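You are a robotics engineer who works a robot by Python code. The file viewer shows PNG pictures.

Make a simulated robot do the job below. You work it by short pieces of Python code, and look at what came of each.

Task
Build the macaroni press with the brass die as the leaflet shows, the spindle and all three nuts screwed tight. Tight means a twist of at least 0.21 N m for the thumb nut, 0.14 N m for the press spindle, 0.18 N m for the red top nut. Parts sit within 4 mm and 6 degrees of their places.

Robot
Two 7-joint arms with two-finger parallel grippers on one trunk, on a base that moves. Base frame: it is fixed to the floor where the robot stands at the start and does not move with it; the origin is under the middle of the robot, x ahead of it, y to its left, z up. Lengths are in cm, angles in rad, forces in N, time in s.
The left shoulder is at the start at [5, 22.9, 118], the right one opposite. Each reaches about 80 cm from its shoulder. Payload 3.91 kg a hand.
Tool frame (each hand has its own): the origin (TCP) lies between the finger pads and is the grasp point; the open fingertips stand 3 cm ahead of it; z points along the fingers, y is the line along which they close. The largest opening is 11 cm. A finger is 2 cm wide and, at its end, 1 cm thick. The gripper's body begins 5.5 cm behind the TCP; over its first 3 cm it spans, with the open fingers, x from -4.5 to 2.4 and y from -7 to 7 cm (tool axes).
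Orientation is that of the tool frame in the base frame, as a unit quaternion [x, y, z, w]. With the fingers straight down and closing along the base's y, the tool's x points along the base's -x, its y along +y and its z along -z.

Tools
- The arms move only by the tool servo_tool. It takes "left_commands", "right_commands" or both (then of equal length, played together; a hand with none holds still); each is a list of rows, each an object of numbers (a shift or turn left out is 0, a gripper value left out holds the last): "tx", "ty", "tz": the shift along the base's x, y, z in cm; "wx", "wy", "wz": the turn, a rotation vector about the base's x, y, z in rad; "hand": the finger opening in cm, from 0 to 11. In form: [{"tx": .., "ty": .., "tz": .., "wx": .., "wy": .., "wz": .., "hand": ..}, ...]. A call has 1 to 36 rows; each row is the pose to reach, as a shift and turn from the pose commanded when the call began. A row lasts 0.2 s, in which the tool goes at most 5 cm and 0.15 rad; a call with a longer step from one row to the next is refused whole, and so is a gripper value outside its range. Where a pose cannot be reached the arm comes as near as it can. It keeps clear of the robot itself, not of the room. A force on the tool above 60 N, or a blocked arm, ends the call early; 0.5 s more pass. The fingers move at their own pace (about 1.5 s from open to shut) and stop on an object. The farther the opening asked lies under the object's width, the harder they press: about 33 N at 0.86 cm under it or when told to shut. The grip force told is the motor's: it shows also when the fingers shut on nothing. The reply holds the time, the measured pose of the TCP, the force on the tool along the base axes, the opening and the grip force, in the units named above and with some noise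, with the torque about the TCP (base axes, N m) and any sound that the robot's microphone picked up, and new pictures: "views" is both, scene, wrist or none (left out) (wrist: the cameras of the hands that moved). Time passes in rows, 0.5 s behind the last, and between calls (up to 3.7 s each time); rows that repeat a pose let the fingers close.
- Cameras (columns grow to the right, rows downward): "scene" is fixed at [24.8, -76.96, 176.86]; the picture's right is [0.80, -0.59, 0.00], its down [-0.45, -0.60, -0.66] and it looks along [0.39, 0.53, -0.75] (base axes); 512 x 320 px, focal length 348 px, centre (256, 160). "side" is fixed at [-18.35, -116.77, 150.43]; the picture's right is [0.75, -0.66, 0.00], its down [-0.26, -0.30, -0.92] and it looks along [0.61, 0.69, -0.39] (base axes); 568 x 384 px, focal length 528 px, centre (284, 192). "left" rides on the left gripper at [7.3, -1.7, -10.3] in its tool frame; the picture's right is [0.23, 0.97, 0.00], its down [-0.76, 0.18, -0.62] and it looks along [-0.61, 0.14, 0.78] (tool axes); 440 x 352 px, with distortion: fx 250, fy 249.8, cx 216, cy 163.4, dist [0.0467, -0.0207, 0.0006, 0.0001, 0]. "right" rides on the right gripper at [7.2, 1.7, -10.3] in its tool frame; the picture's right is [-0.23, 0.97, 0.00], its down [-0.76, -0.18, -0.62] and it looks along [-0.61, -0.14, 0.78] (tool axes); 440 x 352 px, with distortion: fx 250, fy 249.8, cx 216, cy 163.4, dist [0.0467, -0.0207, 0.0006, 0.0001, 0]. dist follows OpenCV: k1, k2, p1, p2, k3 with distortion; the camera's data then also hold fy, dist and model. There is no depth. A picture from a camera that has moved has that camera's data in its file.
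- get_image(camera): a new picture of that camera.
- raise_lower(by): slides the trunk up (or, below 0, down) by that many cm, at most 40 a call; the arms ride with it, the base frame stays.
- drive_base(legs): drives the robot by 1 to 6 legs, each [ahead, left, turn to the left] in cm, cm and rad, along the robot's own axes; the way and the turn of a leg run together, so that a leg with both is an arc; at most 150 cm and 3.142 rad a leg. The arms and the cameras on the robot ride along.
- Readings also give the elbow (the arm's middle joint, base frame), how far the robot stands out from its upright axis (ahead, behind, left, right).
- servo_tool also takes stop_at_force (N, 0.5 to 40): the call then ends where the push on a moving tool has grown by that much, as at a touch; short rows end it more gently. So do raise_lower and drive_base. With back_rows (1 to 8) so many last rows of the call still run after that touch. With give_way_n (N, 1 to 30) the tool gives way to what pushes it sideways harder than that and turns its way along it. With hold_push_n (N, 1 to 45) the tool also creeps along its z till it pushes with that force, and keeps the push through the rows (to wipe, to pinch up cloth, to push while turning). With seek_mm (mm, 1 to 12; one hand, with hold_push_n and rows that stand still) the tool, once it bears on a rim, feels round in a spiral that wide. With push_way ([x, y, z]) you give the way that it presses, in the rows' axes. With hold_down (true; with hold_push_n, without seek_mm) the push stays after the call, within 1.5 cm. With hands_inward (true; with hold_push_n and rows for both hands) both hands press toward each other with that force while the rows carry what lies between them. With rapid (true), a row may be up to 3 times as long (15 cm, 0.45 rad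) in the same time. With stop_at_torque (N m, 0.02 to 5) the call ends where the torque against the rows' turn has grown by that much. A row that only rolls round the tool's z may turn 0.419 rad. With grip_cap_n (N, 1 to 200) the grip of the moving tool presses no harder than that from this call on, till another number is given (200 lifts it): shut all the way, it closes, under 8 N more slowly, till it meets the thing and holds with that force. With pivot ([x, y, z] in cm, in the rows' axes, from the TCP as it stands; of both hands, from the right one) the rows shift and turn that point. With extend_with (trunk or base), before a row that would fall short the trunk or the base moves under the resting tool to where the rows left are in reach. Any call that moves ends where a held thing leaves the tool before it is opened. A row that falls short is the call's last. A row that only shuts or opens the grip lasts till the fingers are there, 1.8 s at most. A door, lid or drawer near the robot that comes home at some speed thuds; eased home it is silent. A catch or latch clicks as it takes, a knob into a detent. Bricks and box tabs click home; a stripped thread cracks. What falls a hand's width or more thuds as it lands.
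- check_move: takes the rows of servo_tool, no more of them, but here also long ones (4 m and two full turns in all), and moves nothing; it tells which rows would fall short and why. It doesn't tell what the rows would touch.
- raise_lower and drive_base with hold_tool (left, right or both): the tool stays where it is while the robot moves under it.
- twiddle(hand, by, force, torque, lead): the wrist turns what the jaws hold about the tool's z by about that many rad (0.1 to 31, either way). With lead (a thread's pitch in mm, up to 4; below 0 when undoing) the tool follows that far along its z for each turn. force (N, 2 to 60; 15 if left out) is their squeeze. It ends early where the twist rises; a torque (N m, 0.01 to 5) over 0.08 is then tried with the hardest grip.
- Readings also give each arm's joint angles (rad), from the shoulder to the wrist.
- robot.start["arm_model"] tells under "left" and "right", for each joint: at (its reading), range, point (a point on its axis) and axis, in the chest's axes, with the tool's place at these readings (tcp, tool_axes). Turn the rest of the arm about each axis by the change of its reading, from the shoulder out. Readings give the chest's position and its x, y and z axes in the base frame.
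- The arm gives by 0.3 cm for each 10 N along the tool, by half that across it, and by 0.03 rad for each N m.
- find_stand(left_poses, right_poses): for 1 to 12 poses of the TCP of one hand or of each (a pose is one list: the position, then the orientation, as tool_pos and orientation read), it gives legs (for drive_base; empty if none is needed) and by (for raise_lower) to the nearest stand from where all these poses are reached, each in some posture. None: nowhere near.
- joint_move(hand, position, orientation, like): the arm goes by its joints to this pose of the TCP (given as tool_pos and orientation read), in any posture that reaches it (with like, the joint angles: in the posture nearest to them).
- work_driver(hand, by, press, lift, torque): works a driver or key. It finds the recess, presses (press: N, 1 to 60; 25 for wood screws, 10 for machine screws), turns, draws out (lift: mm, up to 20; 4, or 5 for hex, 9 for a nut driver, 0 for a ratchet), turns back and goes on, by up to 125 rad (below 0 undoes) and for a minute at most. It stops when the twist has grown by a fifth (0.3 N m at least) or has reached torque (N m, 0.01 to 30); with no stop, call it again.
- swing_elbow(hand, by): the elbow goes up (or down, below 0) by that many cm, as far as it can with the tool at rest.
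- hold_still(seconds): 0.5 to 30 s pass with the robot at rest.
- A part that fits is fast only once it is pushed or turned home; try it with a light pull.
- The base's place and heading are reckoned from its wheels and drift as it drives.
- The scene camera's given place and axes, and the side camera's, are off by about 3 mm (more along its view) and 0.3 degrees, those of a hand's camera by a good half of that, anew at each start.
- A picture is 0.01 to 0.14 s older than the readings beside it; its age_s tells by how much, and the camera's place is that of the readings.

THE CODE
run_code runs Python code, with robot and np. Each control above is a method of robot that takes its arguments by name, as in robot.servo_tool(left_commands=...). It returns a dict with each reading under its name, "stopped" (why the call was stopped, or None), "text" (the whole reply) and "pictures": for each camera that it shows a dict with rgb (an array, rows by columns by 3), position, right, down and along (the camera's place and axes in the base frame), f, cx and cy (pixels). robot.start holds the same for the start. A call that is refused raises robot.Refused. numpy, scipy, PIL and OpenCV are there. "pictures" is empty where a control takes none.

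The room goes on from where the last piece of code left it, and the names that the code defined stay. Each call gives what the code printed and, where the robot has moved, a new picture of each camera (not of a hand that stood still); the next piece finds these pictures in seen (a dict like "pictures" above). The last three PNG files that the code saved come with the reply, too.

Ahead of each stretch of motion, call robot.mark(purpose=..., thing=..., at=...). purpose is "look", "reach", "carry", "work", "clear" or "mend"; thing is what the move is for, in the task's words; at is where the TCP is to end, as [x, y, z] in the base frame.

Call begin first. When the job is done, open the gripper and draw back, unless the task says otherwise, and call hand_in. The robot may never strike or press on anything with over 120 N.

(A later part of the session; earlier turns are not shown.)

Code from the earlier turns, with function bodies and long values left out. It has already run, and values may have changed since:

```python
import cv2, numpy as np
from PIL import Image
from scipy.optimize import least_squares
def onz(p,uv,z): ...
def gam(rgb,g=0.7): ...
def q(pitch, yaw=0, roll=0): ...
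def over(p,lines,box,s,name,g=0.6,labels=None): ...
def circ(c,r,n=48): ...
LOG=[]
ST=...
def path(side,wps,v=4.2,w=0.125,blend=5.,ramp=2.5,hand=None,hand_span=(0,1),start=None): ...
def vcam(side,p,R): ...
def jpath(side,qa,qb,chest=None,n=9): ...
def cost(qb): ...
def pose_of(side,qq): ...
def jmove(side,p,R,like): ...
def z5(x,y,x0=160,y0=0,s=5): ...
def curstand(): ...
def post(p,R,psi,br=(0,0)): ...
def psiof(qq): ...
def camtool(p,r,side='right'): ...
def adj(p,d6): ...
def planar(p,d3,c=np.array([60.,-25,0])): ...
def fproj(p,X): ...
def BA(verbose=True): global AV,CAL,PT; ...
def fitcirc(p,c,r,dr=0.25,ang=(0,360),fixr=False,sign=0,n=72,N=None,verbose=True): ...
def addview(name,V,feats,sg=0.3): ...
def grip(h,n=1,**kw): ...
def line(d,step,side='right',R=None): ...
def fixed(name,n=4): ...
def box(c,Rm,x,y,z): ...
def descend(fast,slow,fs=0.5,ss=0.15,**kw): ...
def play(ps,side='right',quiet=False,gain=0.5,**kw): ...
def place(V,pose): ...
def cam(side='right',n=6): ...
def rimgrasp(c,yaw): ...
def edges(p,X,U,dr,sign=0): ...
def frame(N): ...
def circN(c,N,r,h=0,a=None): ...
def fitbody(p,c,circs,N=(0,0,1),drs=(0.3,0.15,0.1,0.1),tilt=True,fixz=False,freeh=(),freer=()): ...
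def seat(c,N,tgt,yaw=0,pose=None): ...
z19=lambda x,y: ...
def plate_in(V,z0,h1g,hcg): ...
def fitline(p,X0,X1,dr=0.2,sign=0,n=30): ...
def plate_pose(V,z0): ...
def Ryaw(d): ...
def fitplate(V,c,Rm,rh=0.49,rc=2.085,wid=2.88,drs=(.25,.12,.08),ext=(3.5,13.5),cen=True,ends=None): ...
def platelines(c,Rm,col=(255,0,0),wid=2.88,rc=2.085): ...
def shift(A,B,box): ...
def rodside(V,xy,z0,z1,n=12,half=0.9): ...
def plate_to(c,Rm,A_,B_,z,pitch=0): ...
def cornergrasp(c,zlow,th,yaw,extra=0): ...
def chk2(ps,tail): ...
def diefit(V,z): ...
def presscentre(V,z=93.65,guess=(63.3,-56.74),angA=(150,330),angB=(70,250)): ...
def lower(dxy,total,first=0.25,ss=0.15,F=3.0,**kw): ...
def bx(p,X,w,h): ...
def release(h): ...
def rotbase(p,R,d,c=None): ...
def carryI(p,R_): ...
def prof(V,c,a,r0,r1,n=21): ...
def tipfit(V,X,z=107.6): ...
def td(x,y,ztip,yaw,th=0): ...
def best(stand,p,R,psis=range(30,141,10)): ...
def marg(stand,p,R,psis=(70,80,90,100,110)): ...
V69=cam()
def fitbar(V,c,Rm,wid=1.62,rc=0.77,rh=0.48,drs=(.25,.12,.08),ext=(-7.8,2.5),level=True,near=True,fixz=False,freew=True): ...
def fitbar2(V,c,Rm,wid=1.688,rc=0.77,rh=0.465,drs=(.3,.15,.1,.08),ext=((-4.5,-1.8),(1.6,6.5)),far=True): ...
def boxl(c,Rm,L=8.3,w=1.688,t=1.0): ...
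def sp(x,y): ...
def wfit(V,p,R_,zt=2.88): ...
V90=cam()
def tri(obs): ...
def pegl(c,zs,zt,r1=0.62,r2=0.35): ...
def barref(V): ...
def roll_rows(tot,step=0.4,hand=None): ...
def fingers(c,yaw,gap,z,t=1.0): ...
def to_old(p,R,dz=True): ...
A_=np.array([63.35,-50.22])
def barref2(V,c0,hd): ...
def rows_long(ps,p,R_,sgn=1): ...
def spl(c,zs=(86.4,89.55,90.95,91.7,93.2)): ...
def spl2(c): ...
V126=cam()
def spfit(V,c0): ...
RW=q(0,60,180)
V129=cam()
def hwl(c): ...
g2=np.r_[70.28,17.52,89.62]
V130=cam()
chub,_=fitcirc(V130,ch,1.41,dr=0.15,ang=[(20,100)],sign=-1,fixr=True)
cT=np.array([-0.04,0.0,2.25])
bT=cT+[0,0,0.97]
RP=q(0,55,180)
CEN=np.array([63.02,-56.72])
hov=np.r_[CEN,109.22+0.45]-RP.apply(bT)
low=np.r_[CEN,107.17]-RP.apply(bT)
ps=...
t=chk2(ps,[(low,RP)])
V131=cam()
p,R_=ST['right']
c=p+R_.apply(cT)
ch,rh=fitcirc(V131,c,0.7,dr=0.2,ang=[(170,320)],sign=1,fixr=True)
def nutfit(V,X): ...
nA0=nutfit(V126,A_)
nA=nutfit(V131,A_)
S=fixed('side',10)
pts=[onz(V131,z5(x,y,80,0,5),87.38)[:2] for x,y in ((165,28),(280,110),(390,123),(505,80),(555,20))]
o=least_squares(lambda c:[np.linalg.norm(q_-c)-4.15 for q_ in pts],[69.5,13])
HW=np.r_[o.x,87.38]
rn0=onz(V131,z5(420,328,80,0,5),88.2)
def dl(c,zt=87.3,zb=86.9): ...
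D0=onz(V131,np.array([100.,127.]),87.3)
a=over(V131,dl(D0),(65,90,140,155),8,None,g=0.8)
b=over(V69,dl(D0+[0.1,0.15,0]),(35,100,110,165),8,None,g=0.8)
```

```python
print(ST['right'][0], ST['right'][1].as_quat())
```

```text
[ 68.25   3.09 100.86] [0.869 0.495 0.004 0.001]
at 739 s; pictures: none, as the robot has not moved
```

```python
V=cam()
HW=np.array([69.66,12.15,87.38])
RN=np.array([65.1,6.6,88.2]); STD=np.array([54.85,7.1,87.45])
over(V,hwl(HW)+[(circ(RN-[0,0,.5],1.3),(0,255,0)),(circ(STD,2.15),(0,255,0))],(0,0,440,352),2,'/tmp/a.png')
S=fixed('side');Sc=fixed('scene')
Image.fromarray(cv2.resize(gam(S['rgb'],0.7),None,fx=2,fy=2,interpolation=cv2.INTER_CUBIC)).save('/tmp/b.png')
Image.fromarray(cv2.resize(gam(Sc['rgb'],0.7),None,fx=2,fy=2,interpolation=cv2.INTER_CUBIC)).save('/tmp/c.png')
print(psiof(ST['right'][1]) if 'psiof' in globals() else '')
```

```text
Traceback (most recent call last):
  File "code205", line 9, in <module>
    print(psiof(ST['right'][1]) if 'psiof' in globals() else '')
          ~~~~~^^^^^^^^^^^^^^^^
  File "code27", line 7, in psiof
    T,A,P_,X=fk('right',qq,True); u=P_[5]-SH; u/=np.linalg.norm(u); e=P_[3]-SH
             ~~^^^^^^^^^^^^^^^^^
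  File "code7", line 8, in fk
    Ri=Rot.from_rotvec(a*(qq[i]-m['at'][i])).as_matrix()
                          ~~^^^
TypeError: Single rotation is not subscriptable.
at 739 s; pictures: a.png, b.png, c.png
```

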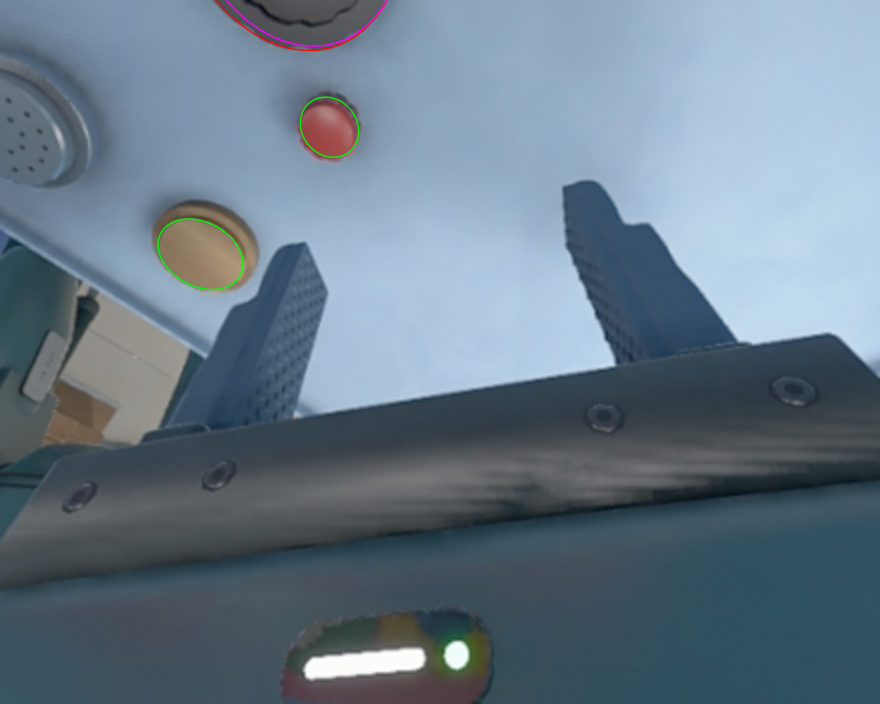

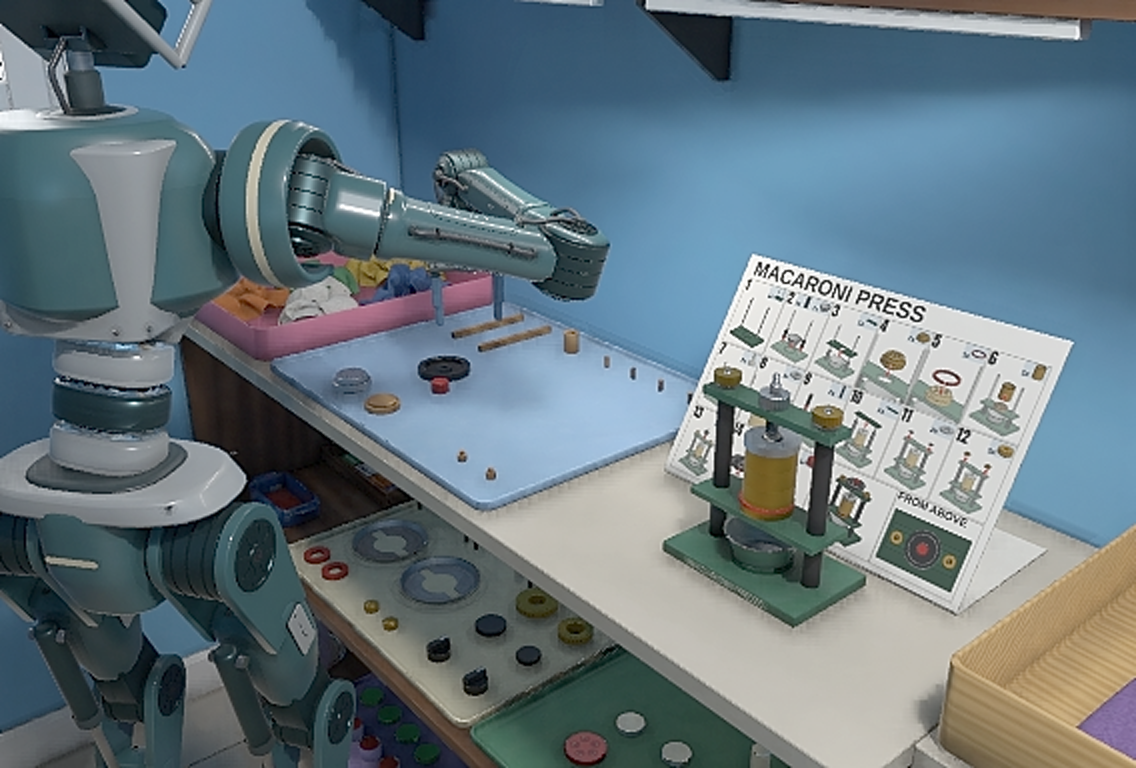

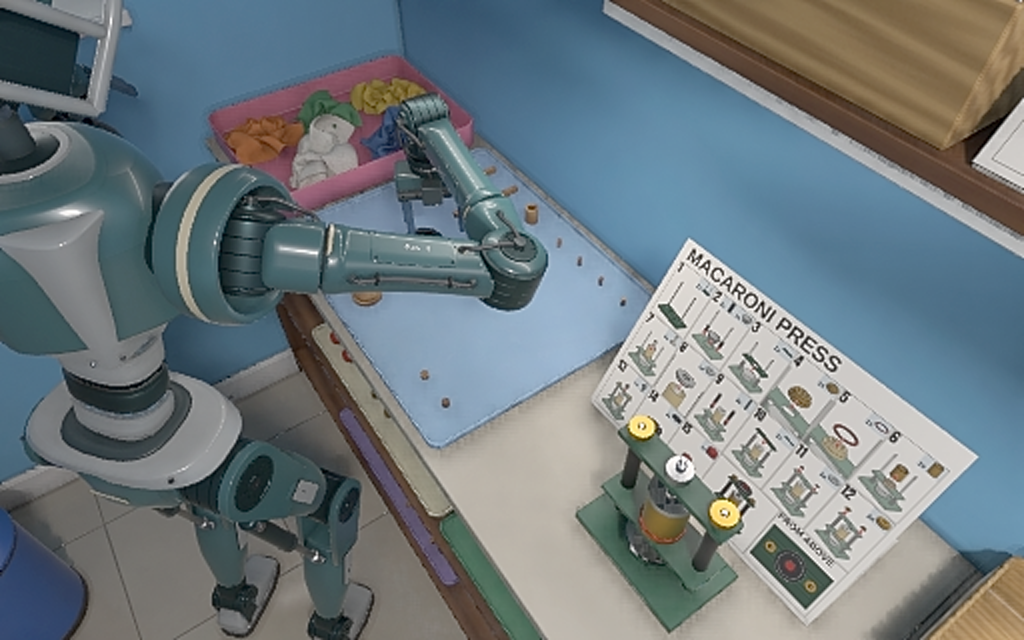

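```python
robot.mark(purpose="mend",thing="black handwheel",at=[69.66,12.15,89.6])
Rw=q(0,60,180)
ps=path('right',[(np.array([69.66,12.15,96.5]),Rw),(np.array([69.66,12.15,92.6]),Rw)],v=3.0,blend=4.,hand=9.6,hand_span=(0,0.7))
print(len(ps),chk2(ps,[(np.array([69.66,12.15,89.5]),Rw)]))
r=play(ps)
V=cam()
over(V,hwl(HW),(90,0,350,200),4,'/tmp/a.png')
over(V,[],(90,0,350,200),4,'/tmp/b.png',g=0.45)
```

```text
8 every row is in reach
   err [-0.1   0.21 -0.09] [-0.003 -0.002 -0.004]
t=740.4 stop=None pos=[69.56 12.36 92.51] z=[ 0.002 -0.003 -1.   ] F=[0.5, 0.5, 0.3] T=[-0.01, -0.01, 0.0] gap=9.56 grip=0.1
   q=[0.925, 0.775, -1.045, 1.677, -2.012, 1.656, 0.367] elbow=[63.15, -16.88, 109.81]
    {"right joints allow a turn about the tool's z of": [2.793, -3.316], 'stops so far': 1}
at 740 s; pictures: scene, right, side, a.png, b.png
```

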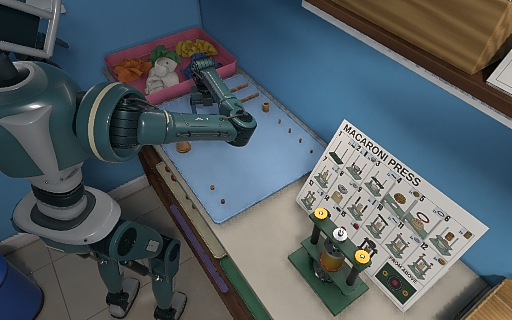

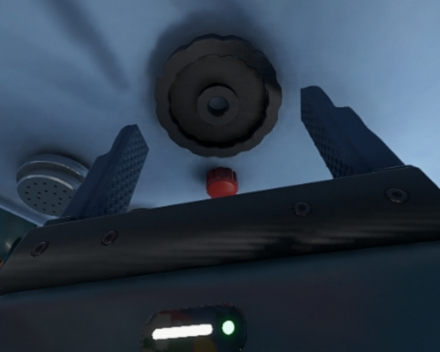

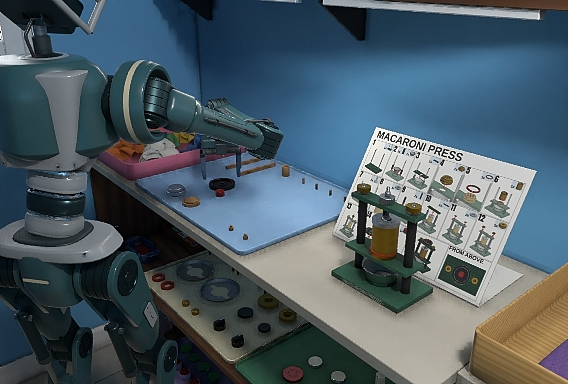

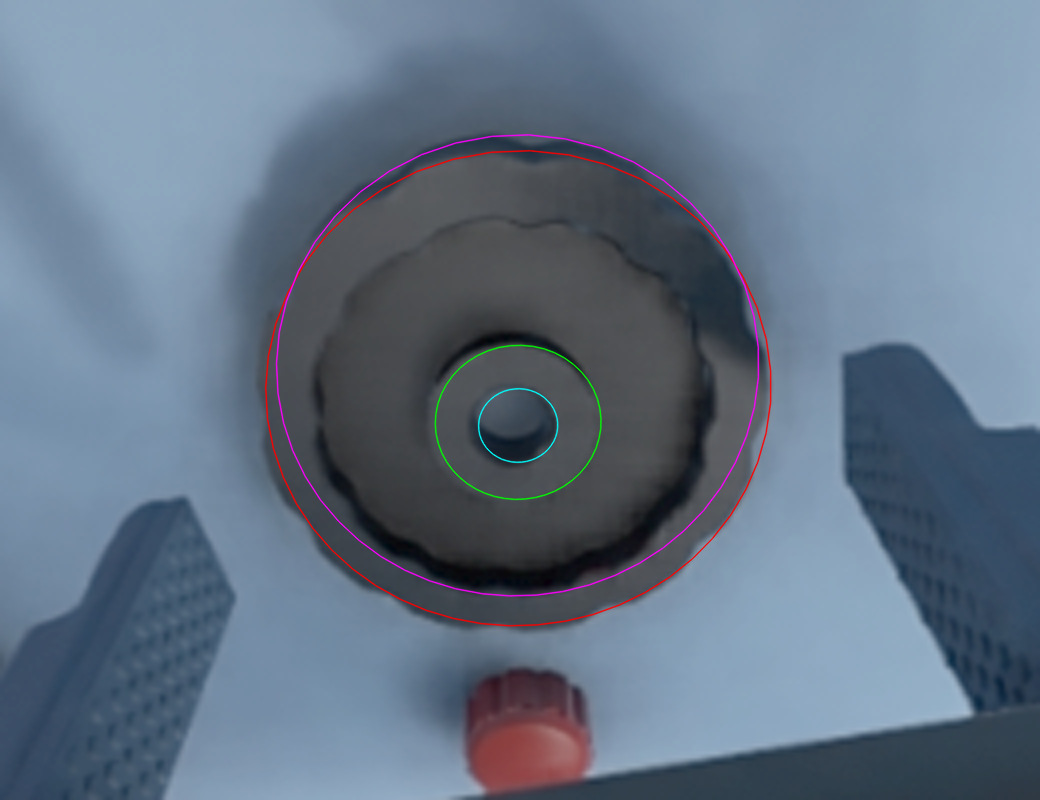

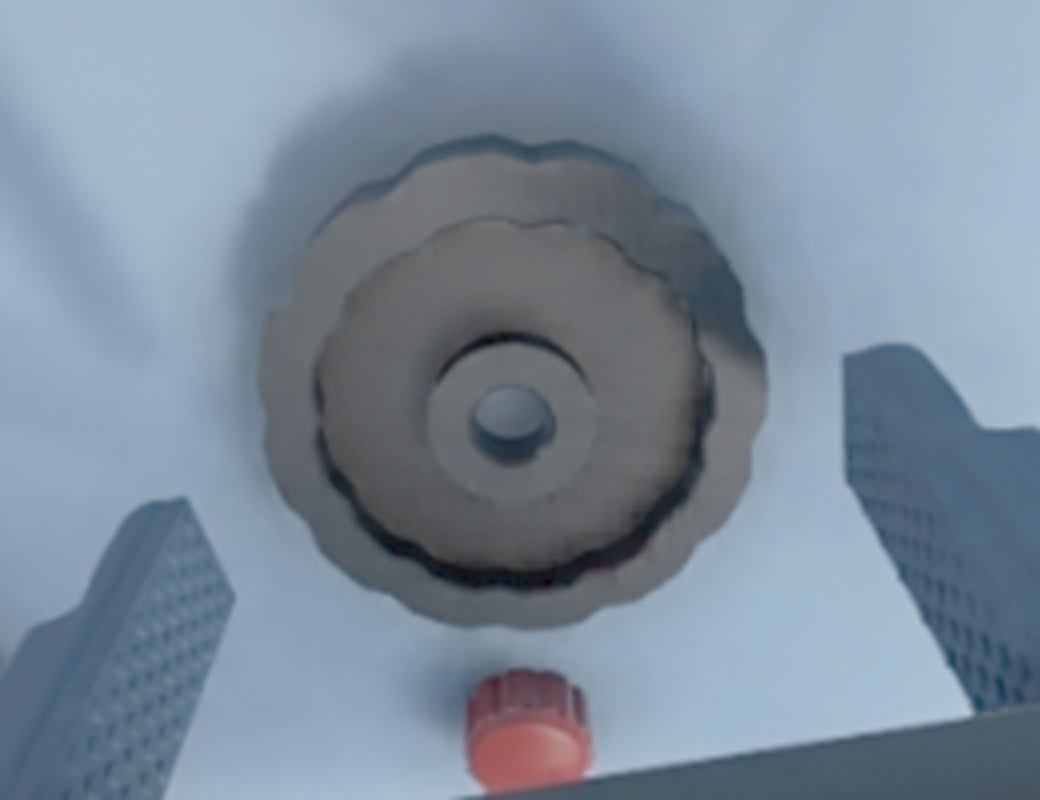

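```python
c1,r1=fitcirc(V,HW+[-0.08,0.05,0],1.41,dr=0.2)
c2,r2=fitcirc(V,HW+[-0.08,0.05,0],0.68,dr=0.2)
c3,r3=fitcirc(V,HW+[-0.08,0.05,0],4.12,dr=0.3,sign=1,ang=(130,350))
def rect(V,c,half,s=80,g=0.45):
    n=int(2*half*s); xs=(np.arange(n)-n/2+.5)/s
    X=np.stack(np.meshgrid(c[0]+xs,c[1]-xs),-1); X=np.concatenate([X,np.full((n,n,1),c[2])],-1)
    uv=fproj(V,X.reshape(-1,3)).reshape(n,n,2).astype(np.float32)
    return cv2.remap(gam(V['rgb'],g),uv[...,0],uv[...,1],cv2.INTER_CUBIC)
im=rect(V,c1,5.5)
n=im.shape[0]
for a in range(0,360,30):
    u=np.array([np.cos(np.radians(a)),-np.sin(np.radians(a))])
    cv2.line(im,tuple((n/2+u*80*4.5).astype(int)),tuple((n/2+u*80*5.0).astype(int)),(255,0,0),1)
    cv2.putText(im,str(a),tuple((n/2+u*80*5.15+[-15,5]).astype(int)),0,0.5,(255,255,0),1)
cv2.circle(im,(n//2,n//2),int(4.2*80),(0,255,0),1)
Image.fromarray(im).save('/tmp/a.png')
print(ST['right'][0], ST['right'][1].as_matrix().round(3))
```

```text
circle [69.574 12.218 87.38 ] r 1.402 res 0.008 n 72
   circle [69.574 12.181 87.38 ] r 0.722 res 0.015 n 72
   circle [69.526 12.154 87.38 ] r 4.215 res 0.012 n 44
[69.61  12.255 92.555] [[ 0.502  0.865  0.001]
 [ 0.865 -0.502 -0.002]
 [-0.001  0.002 -1.   ]]
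at 740 s; pictures: a.png
```

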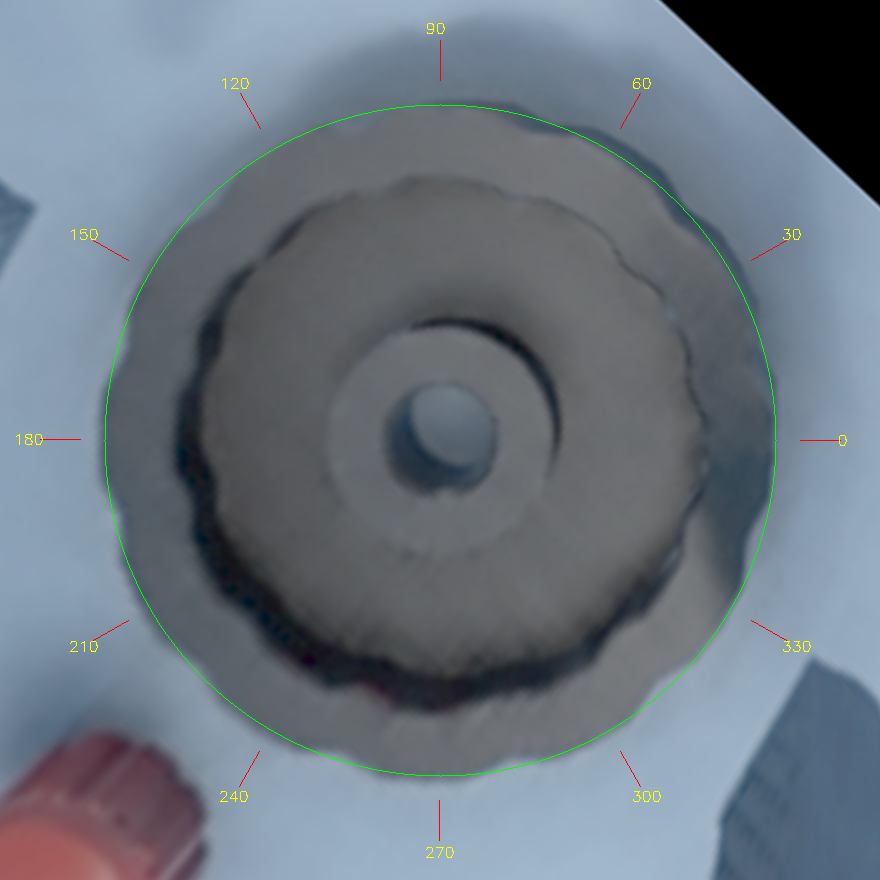

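```python
V2=cam(n=16)
im=rect(V2,c1,1.8,s=200,g=0.4)
im=im.astype(float); im=np.clip((im-70)*3,0,255).astype(np.uint8)
Image.fromarray(im).save('/tmp/a.png')
raw=robot.get_image(camera='right')['pictures']['right']['rgb']
x=raw[85:125,198:238].astype(float); x=np.clip(x*4,0,255).astype(np.uint8)
y=V2['rgb'][85:125,198:238].astype(float); y=np.clip(y*4,0,255).astype(np.uint8)
Image.fromarray(cv2.resize(np.concatenate([x,y],1),None,fx=12,fy=12,interpolation=cv2.INTER_NEAREST)).save('/tmp/b.png')
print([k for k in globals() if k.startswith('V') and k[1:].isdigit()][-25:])
```

```text
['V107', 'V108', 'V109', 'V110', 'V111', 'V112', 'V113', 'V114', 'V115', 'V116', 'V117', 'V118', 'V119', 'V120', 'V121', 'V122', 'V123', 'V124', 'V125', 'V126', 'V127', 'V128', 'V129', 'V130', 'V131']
at 740 s; pictures: a.png, b.png
```

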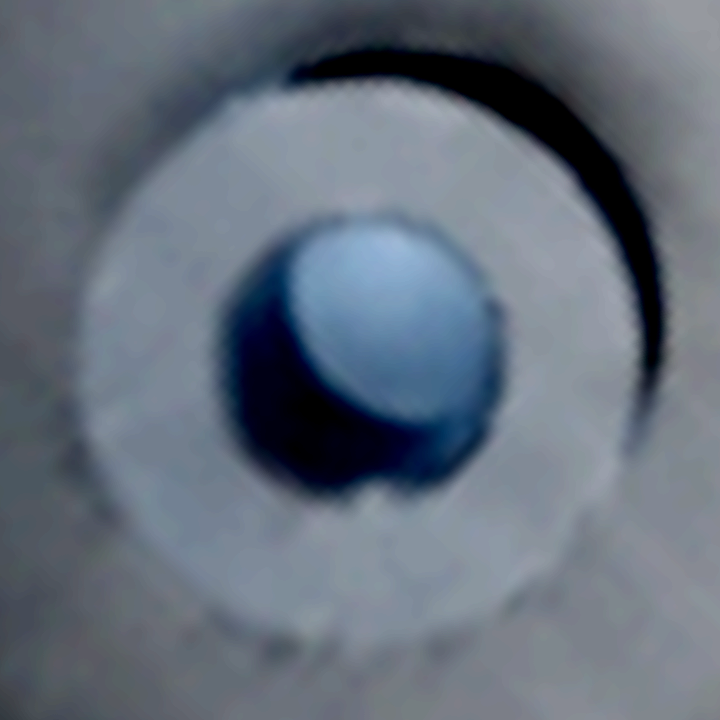

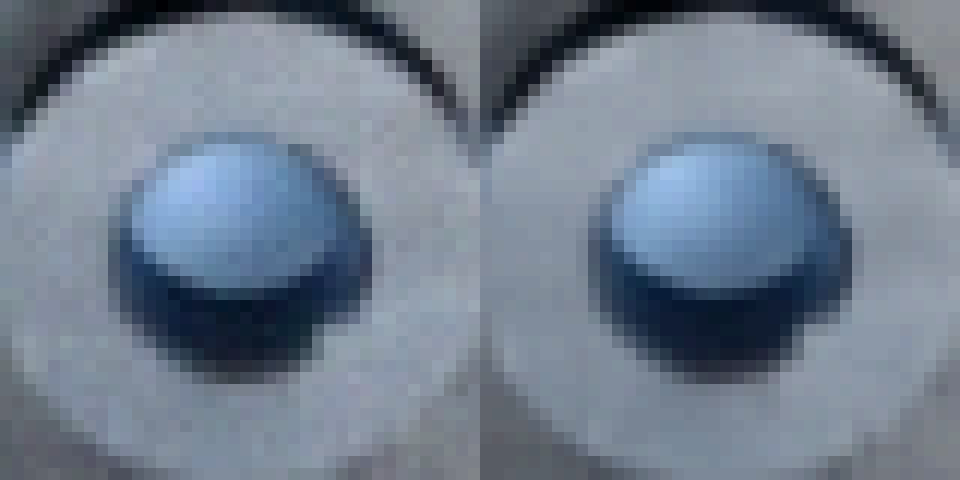

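```python
for r_ in LOG[-6:]:
    print(r_['time_s'], r_['stopped'], r_['right_tool_pos'], r_['right_finger_gap'], r_['right_finger_force'], r_['right_wrist_force'], r_['right_ft_torque'])
    print('    ', r_['text'][:420].replace('\n',' | '))
over(V131,[],(90,0,350,220),4,'/tmp/a.png',g=0.45)
over(V130,[],(90,0,350,220),4,'/tmp/b.png',g=0.45)
over(V129,[],(90,0,350,220),4,'/tmp/c.png',g=0.45)
```

```text
733.0 None [70.08, 17.27, 92.82] 9.56 0.1 [0.4, -0.2, 0.7] [-0.03, -0.02, 0.0]
     time_s: 733.0 | left_tool_pos: [31.57, 57.89, 108.43] | left_orientation: [-0.589, 0.714, -0.005, 0.38] | left_wrist_force: [0.3, 0.4, 0.7] | left_ft_torque: [0.01, 0.01, -0.02] | left_finger_gap: 11.01 | left_finger_force: 0.0 | left_joint angles: [0.213, 0.644, 0.22, 2.3, -2.496, 1.716, -2.145] | left_elbow: [1.9, 43.71, 99.76] | right_tool_pos: [70.08, 17.27, 92.82] | right_orientation: [0.865, 0.503, -0.001, 0.001] | right_wrist_force
734.3 None [70.44, 17.47, 90.44] 9.19 0.0 [0.2, 0.1, -0.3] [-0.02, 0.0, 0.01]
     time_s: 734.3 | left_tool_pos: [31.57, 57.88, 108.43] | left_orientation: [-0.589, 0.714, -0.005, 0.38] | left_wrist_force: [-0.4, -0.5, -0.4] | left_ft_torque: [0.01, -0.05, 0.0] | left_finger_gap: 11.01 | left_finger_force: 0.1 | left_joint angles: [0.213, 0.644, 0.22, 2.3, -2.496, 1.716, -2.145] | left_elbow: [1.9, 43.71, 99.76] | right_tool_pos: [70.44, 17.47, 90.44] | right_orientation: [0.867, 0.498, -0.001, 0.001] | right_wrist_for
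735.3 None [70.43, 17.48, 89.65] 9.19 0.1 [-0.3, 0.0, 0.1] [0.03, 0.02, 0.02]
     time_s: 735.3 | left_tool_pos: [31.57, 57.88, 108.43] | left_orientation: [-0.589, 0.714, -0.005, 0.38] | left_wrist_force: [0.4, -0.2, 0.6] | left_ft_torque: [-0.02, -0.05, -0.02] | left_finger_gap: 11.01 | left_finger_force: 0.1 | left_joint angles: [0.213, 0.644, 0.22, 2.3, -2.496, 1.716, -2.145] | left_elbow: [1.9, 43.71, 99.76] | right_tool_pos: [70.43, 17.48, 89.65] | right_orientation: [0.867, 0.498, -0.001, 0.001] | right_wrist_fo
735.9 None [70.4, 17.48, 89.64] 8.33 27.0 [0.2, 0.2, -0.2] [-0.01, -0.02, 0.0]
     time_s: 735.9 | left_tool_pos: [31.56, 57.89, 108.43] | left_orientation: [-0.589, 0.713, -0.005, 0.38] | left_wrist_force: [0.8, 0.1, 0.4] | left_mean force: [0.25, 0.11, -0.15] | left_ft_torque: [0.03, 0.03, 0.04] | left_finger_gap: 11.01 | left_finger_force: 0.0 | left_joint angles: [0.213, 0.644, 0.22, 2.3, -2.496, 1.716, -2.145] | left_elbow: [1.9, 43.71, 99.76] | right_tool_pos: [70.4, 17.48, 89.64] | right_orientation: [0.867, 0.49
738.6 stopped in row 12 (right hand): the held thing left the tool; the commanded pose is now the measured one [68.25, 3.09, 100.86] 7.48 0.1 [0.0, -0.6, -0.2] [-0.01, -0.01, -0.02]
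     time_s: 738.6 | left_tool_pos: [31.57, 57.9, 108.42] | left_orientation: [-0.589, 0.713, -0.005, 0.38] | left_wrist_force: [-0.4, -0.2, -0.9] | left_ft_torque: [-0.02, 0.01, 0.0] | left_finger_gap: 11.01 | left_finger_force: 0.1 | left_joint angles: [0.213, 0.644, 0.22, 2.3, -2.496, 1.716, -2.145] | left_elbow: [1.9, 43.71, 99.76] | right_tool_pos: [68.25, 3.09, 100.86] | right_orientation: [0.869, 0.495, 0.004, 0.001] | right_wrist_force
740.4 None [69.56, 12.36, 92.51] 9.56 0.1 [0.5, 0.5, 0.3] [-0.01, -0.01, 0.0]
     time_s: 740.4 | left_tool_pos: [31.57, 57.88, 108.43] | left_orientation: [-0.589, 0.714, -0.005, 0.38] | left_wrist_force: [0.2, 0.1, 0.5] | left_ft_torque: [0.01, -0.02, 0.0] | left_finger_gap: 11.01 | left_finger_force: 0.0 | left_joint angles: [0.213, 0.644, 0.22, 2.3, -2.496, 1.716, -2.145] | left_elbow: [1.9, 43.71, 99.76] | right_tool_pos: [69.56, 12.36, 92.51] | right_orientation: [0.867, 0.498, 0.0, 0.002] | right_wrist_force: [0
at 740 s; pictures: a.png, b.png, c.png
```

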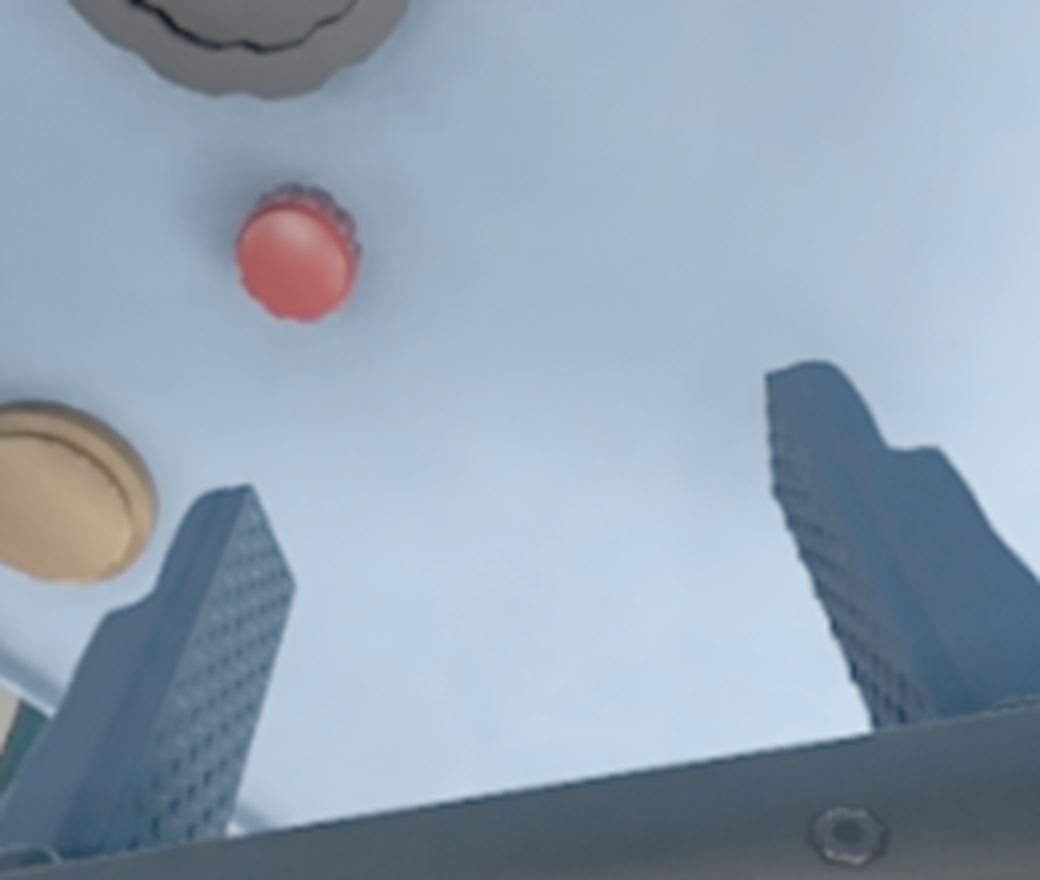

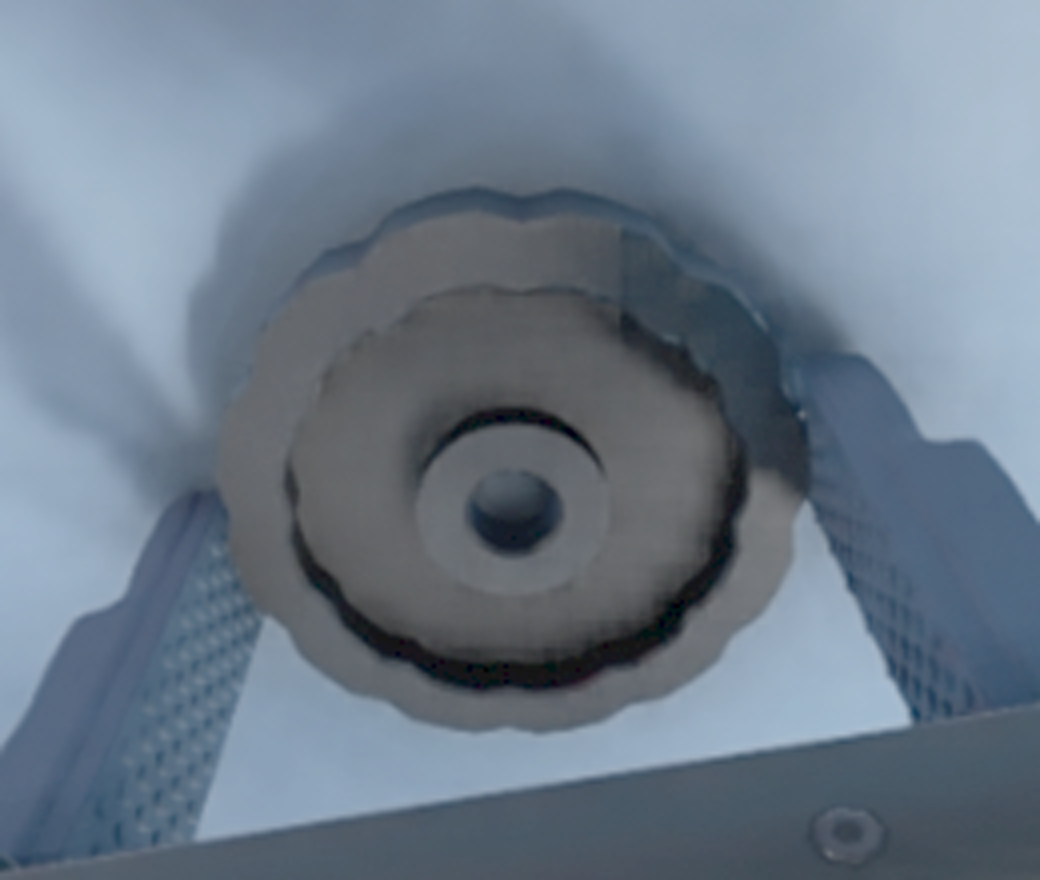

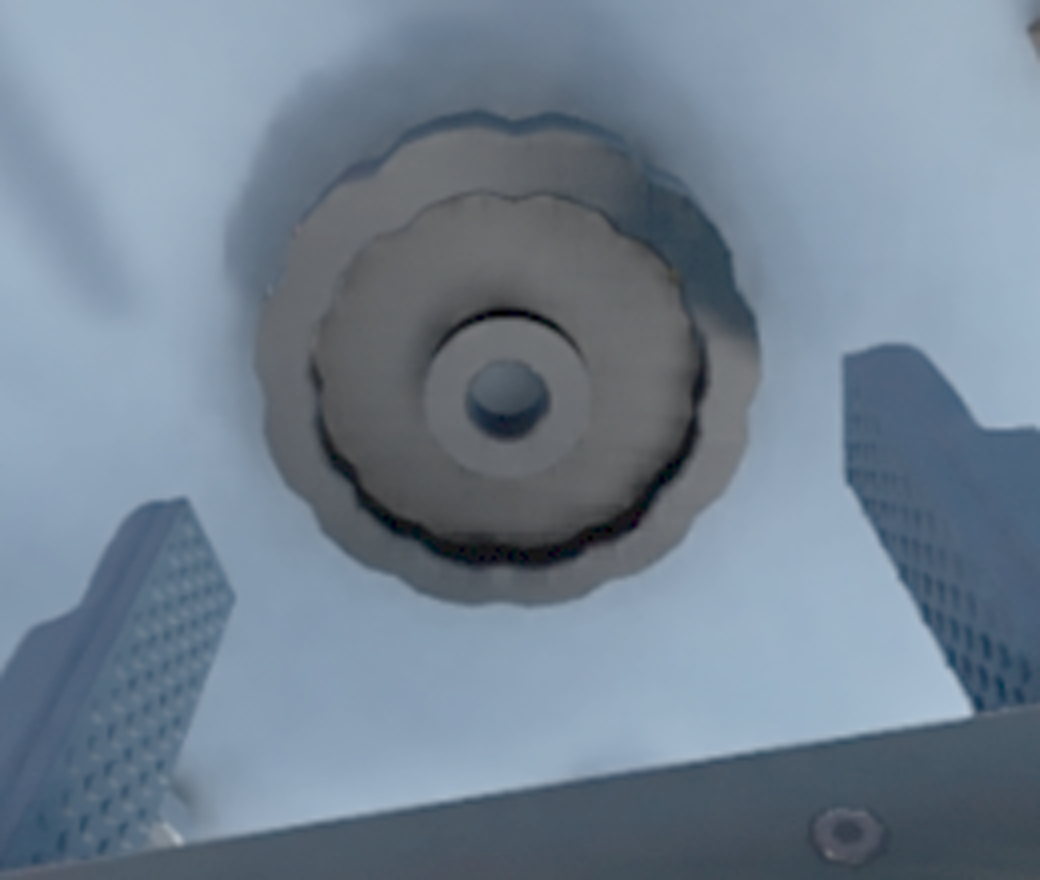

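```python
cc,_=fitcirc(V130,np.array([70.4,17.48,87.38]),1.41,dr=0.25)
pt=V130.get('tool'); print('prev in-hand', (pt[1].inv().apply(cc-pt[0])).round(2))
HW=np.array([69.565,12.2,87.38])
Rw=q(0,45,180)
ps=path('right',[(np.r_[HW[:2],90.9],Rw),(np.r_[HW[:2],90.3],Rw)],v=1.6,w=0.09,blend=.5,hand=9.3)
print(len(ps),chk2(ps,[(np.r_[HW[:2],89.5],Rw),(np.r_[STD[:2],92.],Rw),(np.r_[STD[:2],89.6],Rw)]))
r=play(ps)
p,R_=ST['right']
r=lower(HW[:2]-p[:2],p[2]-89.58,first=0.3,ss=0.2,F=3.5)
V=cam(); over(V,hwl(HW),(90,0,350,220),4,'/tmp/a.png',g=0.45)
cc,_=fitcirc(V,HW,1.41,dr=0.25); print('in tool',ST['right'][1].inv().apply(cc-ST['right'][0]).round(2))
```

```text
circle [70.341 17.482 87.38 ] r 1.397 res 0.008 n 72
prev in-hand [-0.04 -0.06  2.26]
6 every row is in reach
   err [-0.115  0.03   0.09 ] [ 0.001  0.003 -0.001]
t=742.0 stop=None pos=[69.45 12.23 90.39] z=[-0.003  0.001 -1.   ] F=[-0.1, 0.6, -0.1] T=[0.01, 0.05, -0.03] gap=9.28 grip=0.0
   q=[0.873, 0.763, -1.03, 1.655, -2.049, 1.625, 0.607] elbow=[62.46, -16.72, 108.55]
    {"right joints allow a turn about the tool's z of": [2.793, -3.665], 'stops so far': 1}
   err [ 0.005 -0.03  -0.01 ] [ 0.001  0.001 -0.001]
t=743.1 stop=None pos=[69.57 12.17 89.57] z=[-0.003  0.001 -1.   ] F=[0.2, 0.2, -0.1] T=[-0.01, -0.01, 0.01] gap=9.28 grip=0.0
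   q=[0.862, 0.761, -1.035, 1.641, -2.058, 1.606, 0.597] elbow=[62.14, -16.78, 108.43]
    {"right joints allow a turn about the tool's z of": [2.793, -3.665], 'stops so far': 1}
   circle [69.53  12.425 87.38 ] r 1.391 res 0.008 n 72
in tool [ 0.14 -0.18  2.2 ]
at 743 s; pictures: scene, right, side, a.png
```

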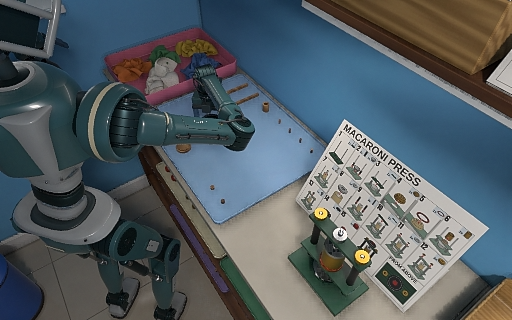

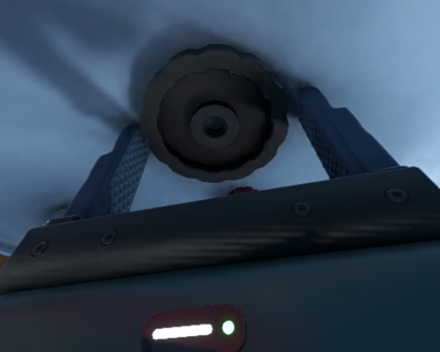

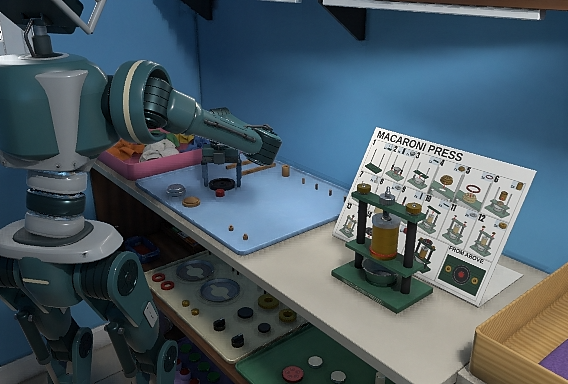

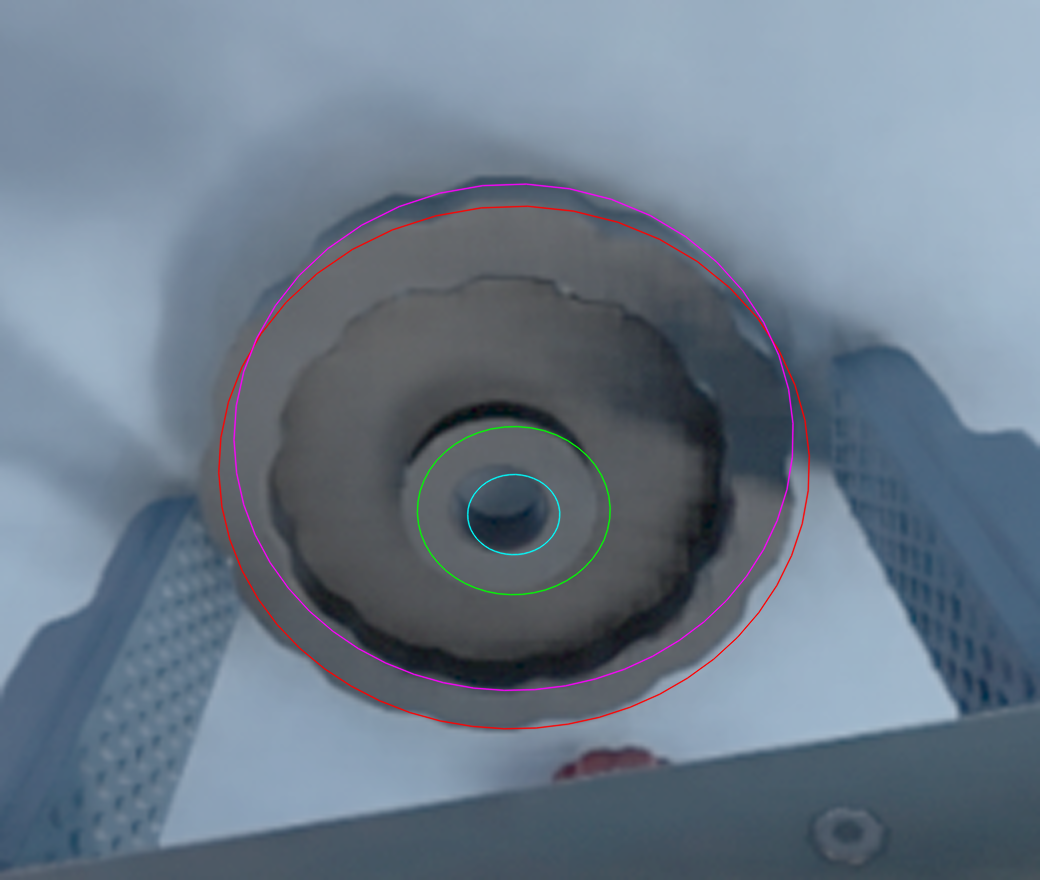

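```python
r=grip(7.4,grip_cap_n=12)
V=cam(); V132=V
cc,_=fitcirc(V,HW+[0,.1,0],1.41,dr=0.25); print('in tool',ST['right'][1].inv().apply(cc-ST['right'][0]).round(2))
over(V,hwl(cc),(90,0,350,220),4,'/tmp/a.png',g=0.45)
# tray edge and stand from the earlier picture
e=onz(V131,np.array([[5,110.],[50,141],[100,177]]),87.0); print('tray edge',e.round(1))
cs,rs=fitcirc(V131,STD,2.15,dr=0.3)
over(V131,[(circ(cs,rs),(255,0,0)),(circ(cs,4.2),(0,255,0)),(circ(cs,5.8),(0,255,255))],(0,0,220,220),4,'/tmp/b.png')
```

```text
t=744.4 stop=None pos=[69.57 12.17 89.55] z=[-0.003  0.001 -1.   ] F=[0.2, 0.4, -0.8] T=[0.03, 0.03, 0.01] gap=8.23 grip=9.5
   q=[0.862, 0.759, -1.035, 1.641, -2.059, 1.606, 0.599] elbow=[62.14, -16.78, 108.43]
    {"right joints allow a turn about the tool's z of": [2.793, -3.665], 'stops so far': 1}
   circle [69.655 12.308 87.38 ] r 1.396 res 0.008 n 72
in tool [ 0.14 -0.01  2.2 ]
tray edge [[49.4 14.8 87. ]
 [48.9 10.  87. ]
 [48.1  3.3 87. ]]
   circle [54.817  7.041 87.45 ] r 2.222 res 0.031 n 72
at 744 s; pictures: scene, right, side, a.png, b.png
```

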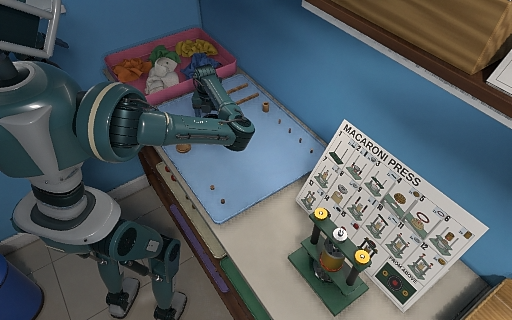

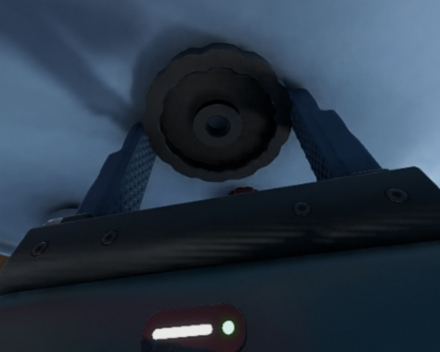

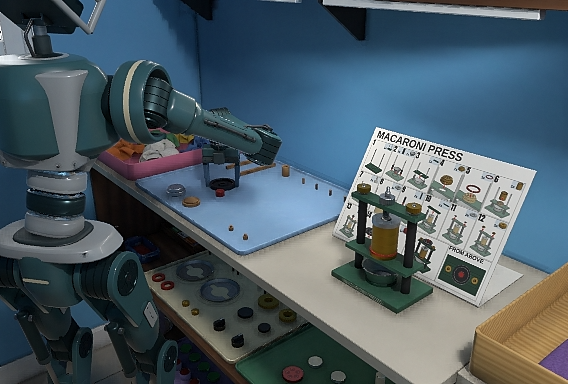

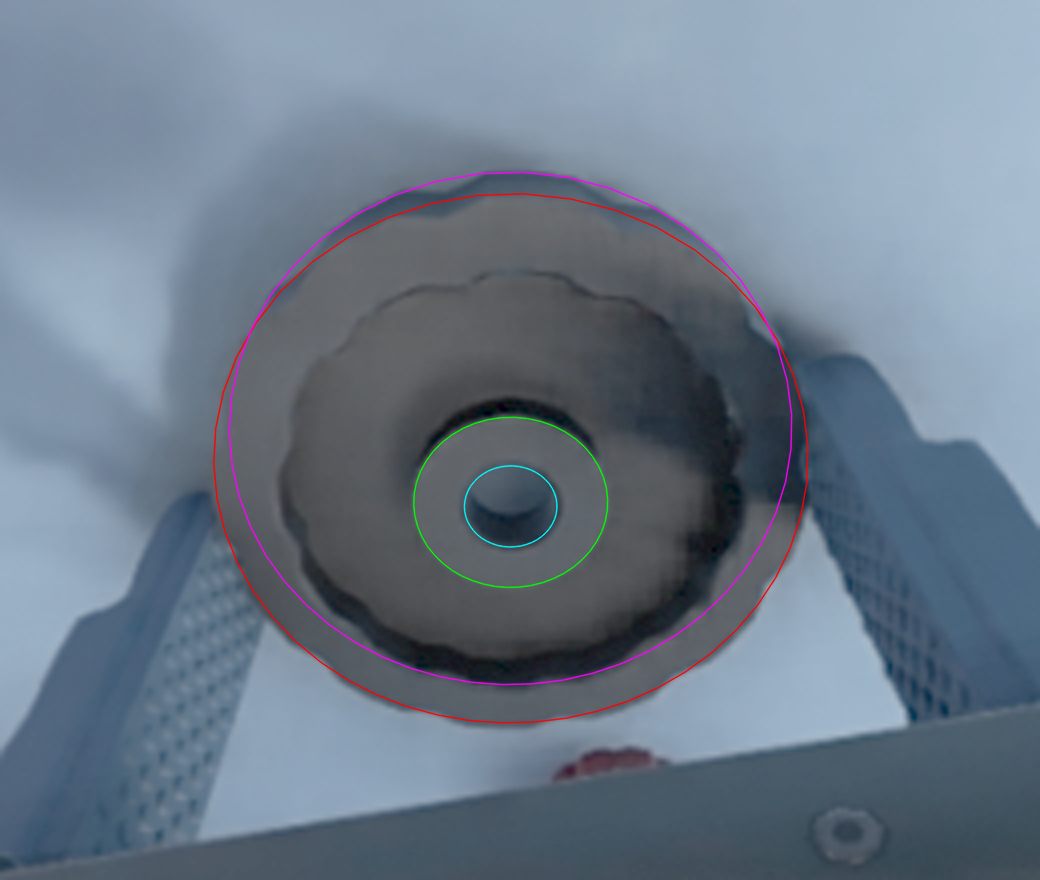

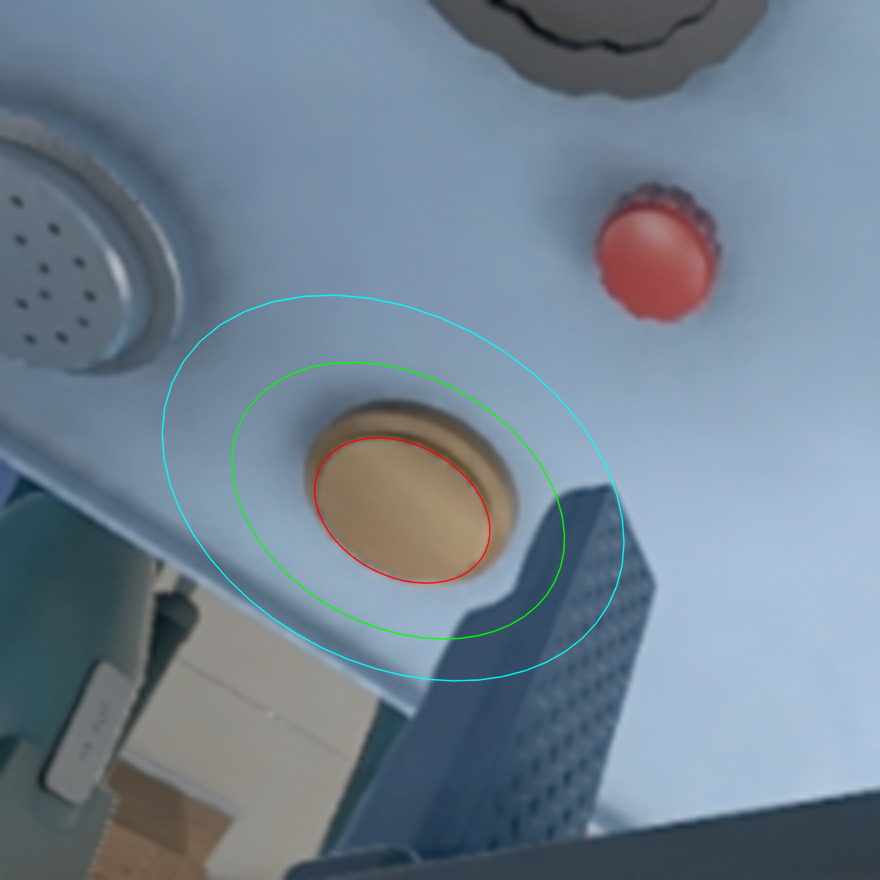

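```python
robot.mark(purpose="mend",thing="black handwheel",at=[54.75,6.95,90.6])
p,R_=ST['right']
T=np.array([54.75,6.98])
ps=path('right',[(np.r_[p[:2],92.3],Rw),(np.r_[T,92.3],Rw),(np.r_[T,91.3],Rw)],v=2.0,blend=[1.2,1.0],ramp=3)
print(len(ps),chk2(ps,[(np.r_[T,89.6],Rw)]))
r=play(ps)
V=cam(); V133=V
if r['stopped'] is None:
    g=ST['right'][0]+ST['right'][1].apply([0.14,0,2.2])
    cc,_=fitcirc(V,g,1.41,dr=0.25); print('in tool',ST['right'][1].inv().apply(cc-ST['right'][0]).round(2))
    over(V,hwl(cc)+[(circ(cs,rs),(255,255,0))],(90,0,350,220),4,'/tmp/a.png',g=0.45)
```

```text
13 every row is in reach
   err [-0.04 -0.07  0.25] [ 0.001  0.003 -0.001]
t=747.3 stop=None pos=[54.71  6.91 91.55] z=[-0.003  0.001 -1.   ] F=[-0.5, 0.2, -0.2] T=[0.03, -0.04, 0.0] gap=8.23 grip=9.7
   q=[0.688, 0.908, -1.068, 2.244, -2.114, 1.689, 1.03] elbow=[60.53, -22.68, 108.22]
    {"right joints allow a turn about the tool's z of": [2.094, -4.189], 'stops so far': 1}
   circle [54.815  7.043 89.225] r 1.399 res 0.009 n 72
in tool [ 0.13 -0.01  2.2 ]
at 747 s; pictures: scene, right, side, a.png
```

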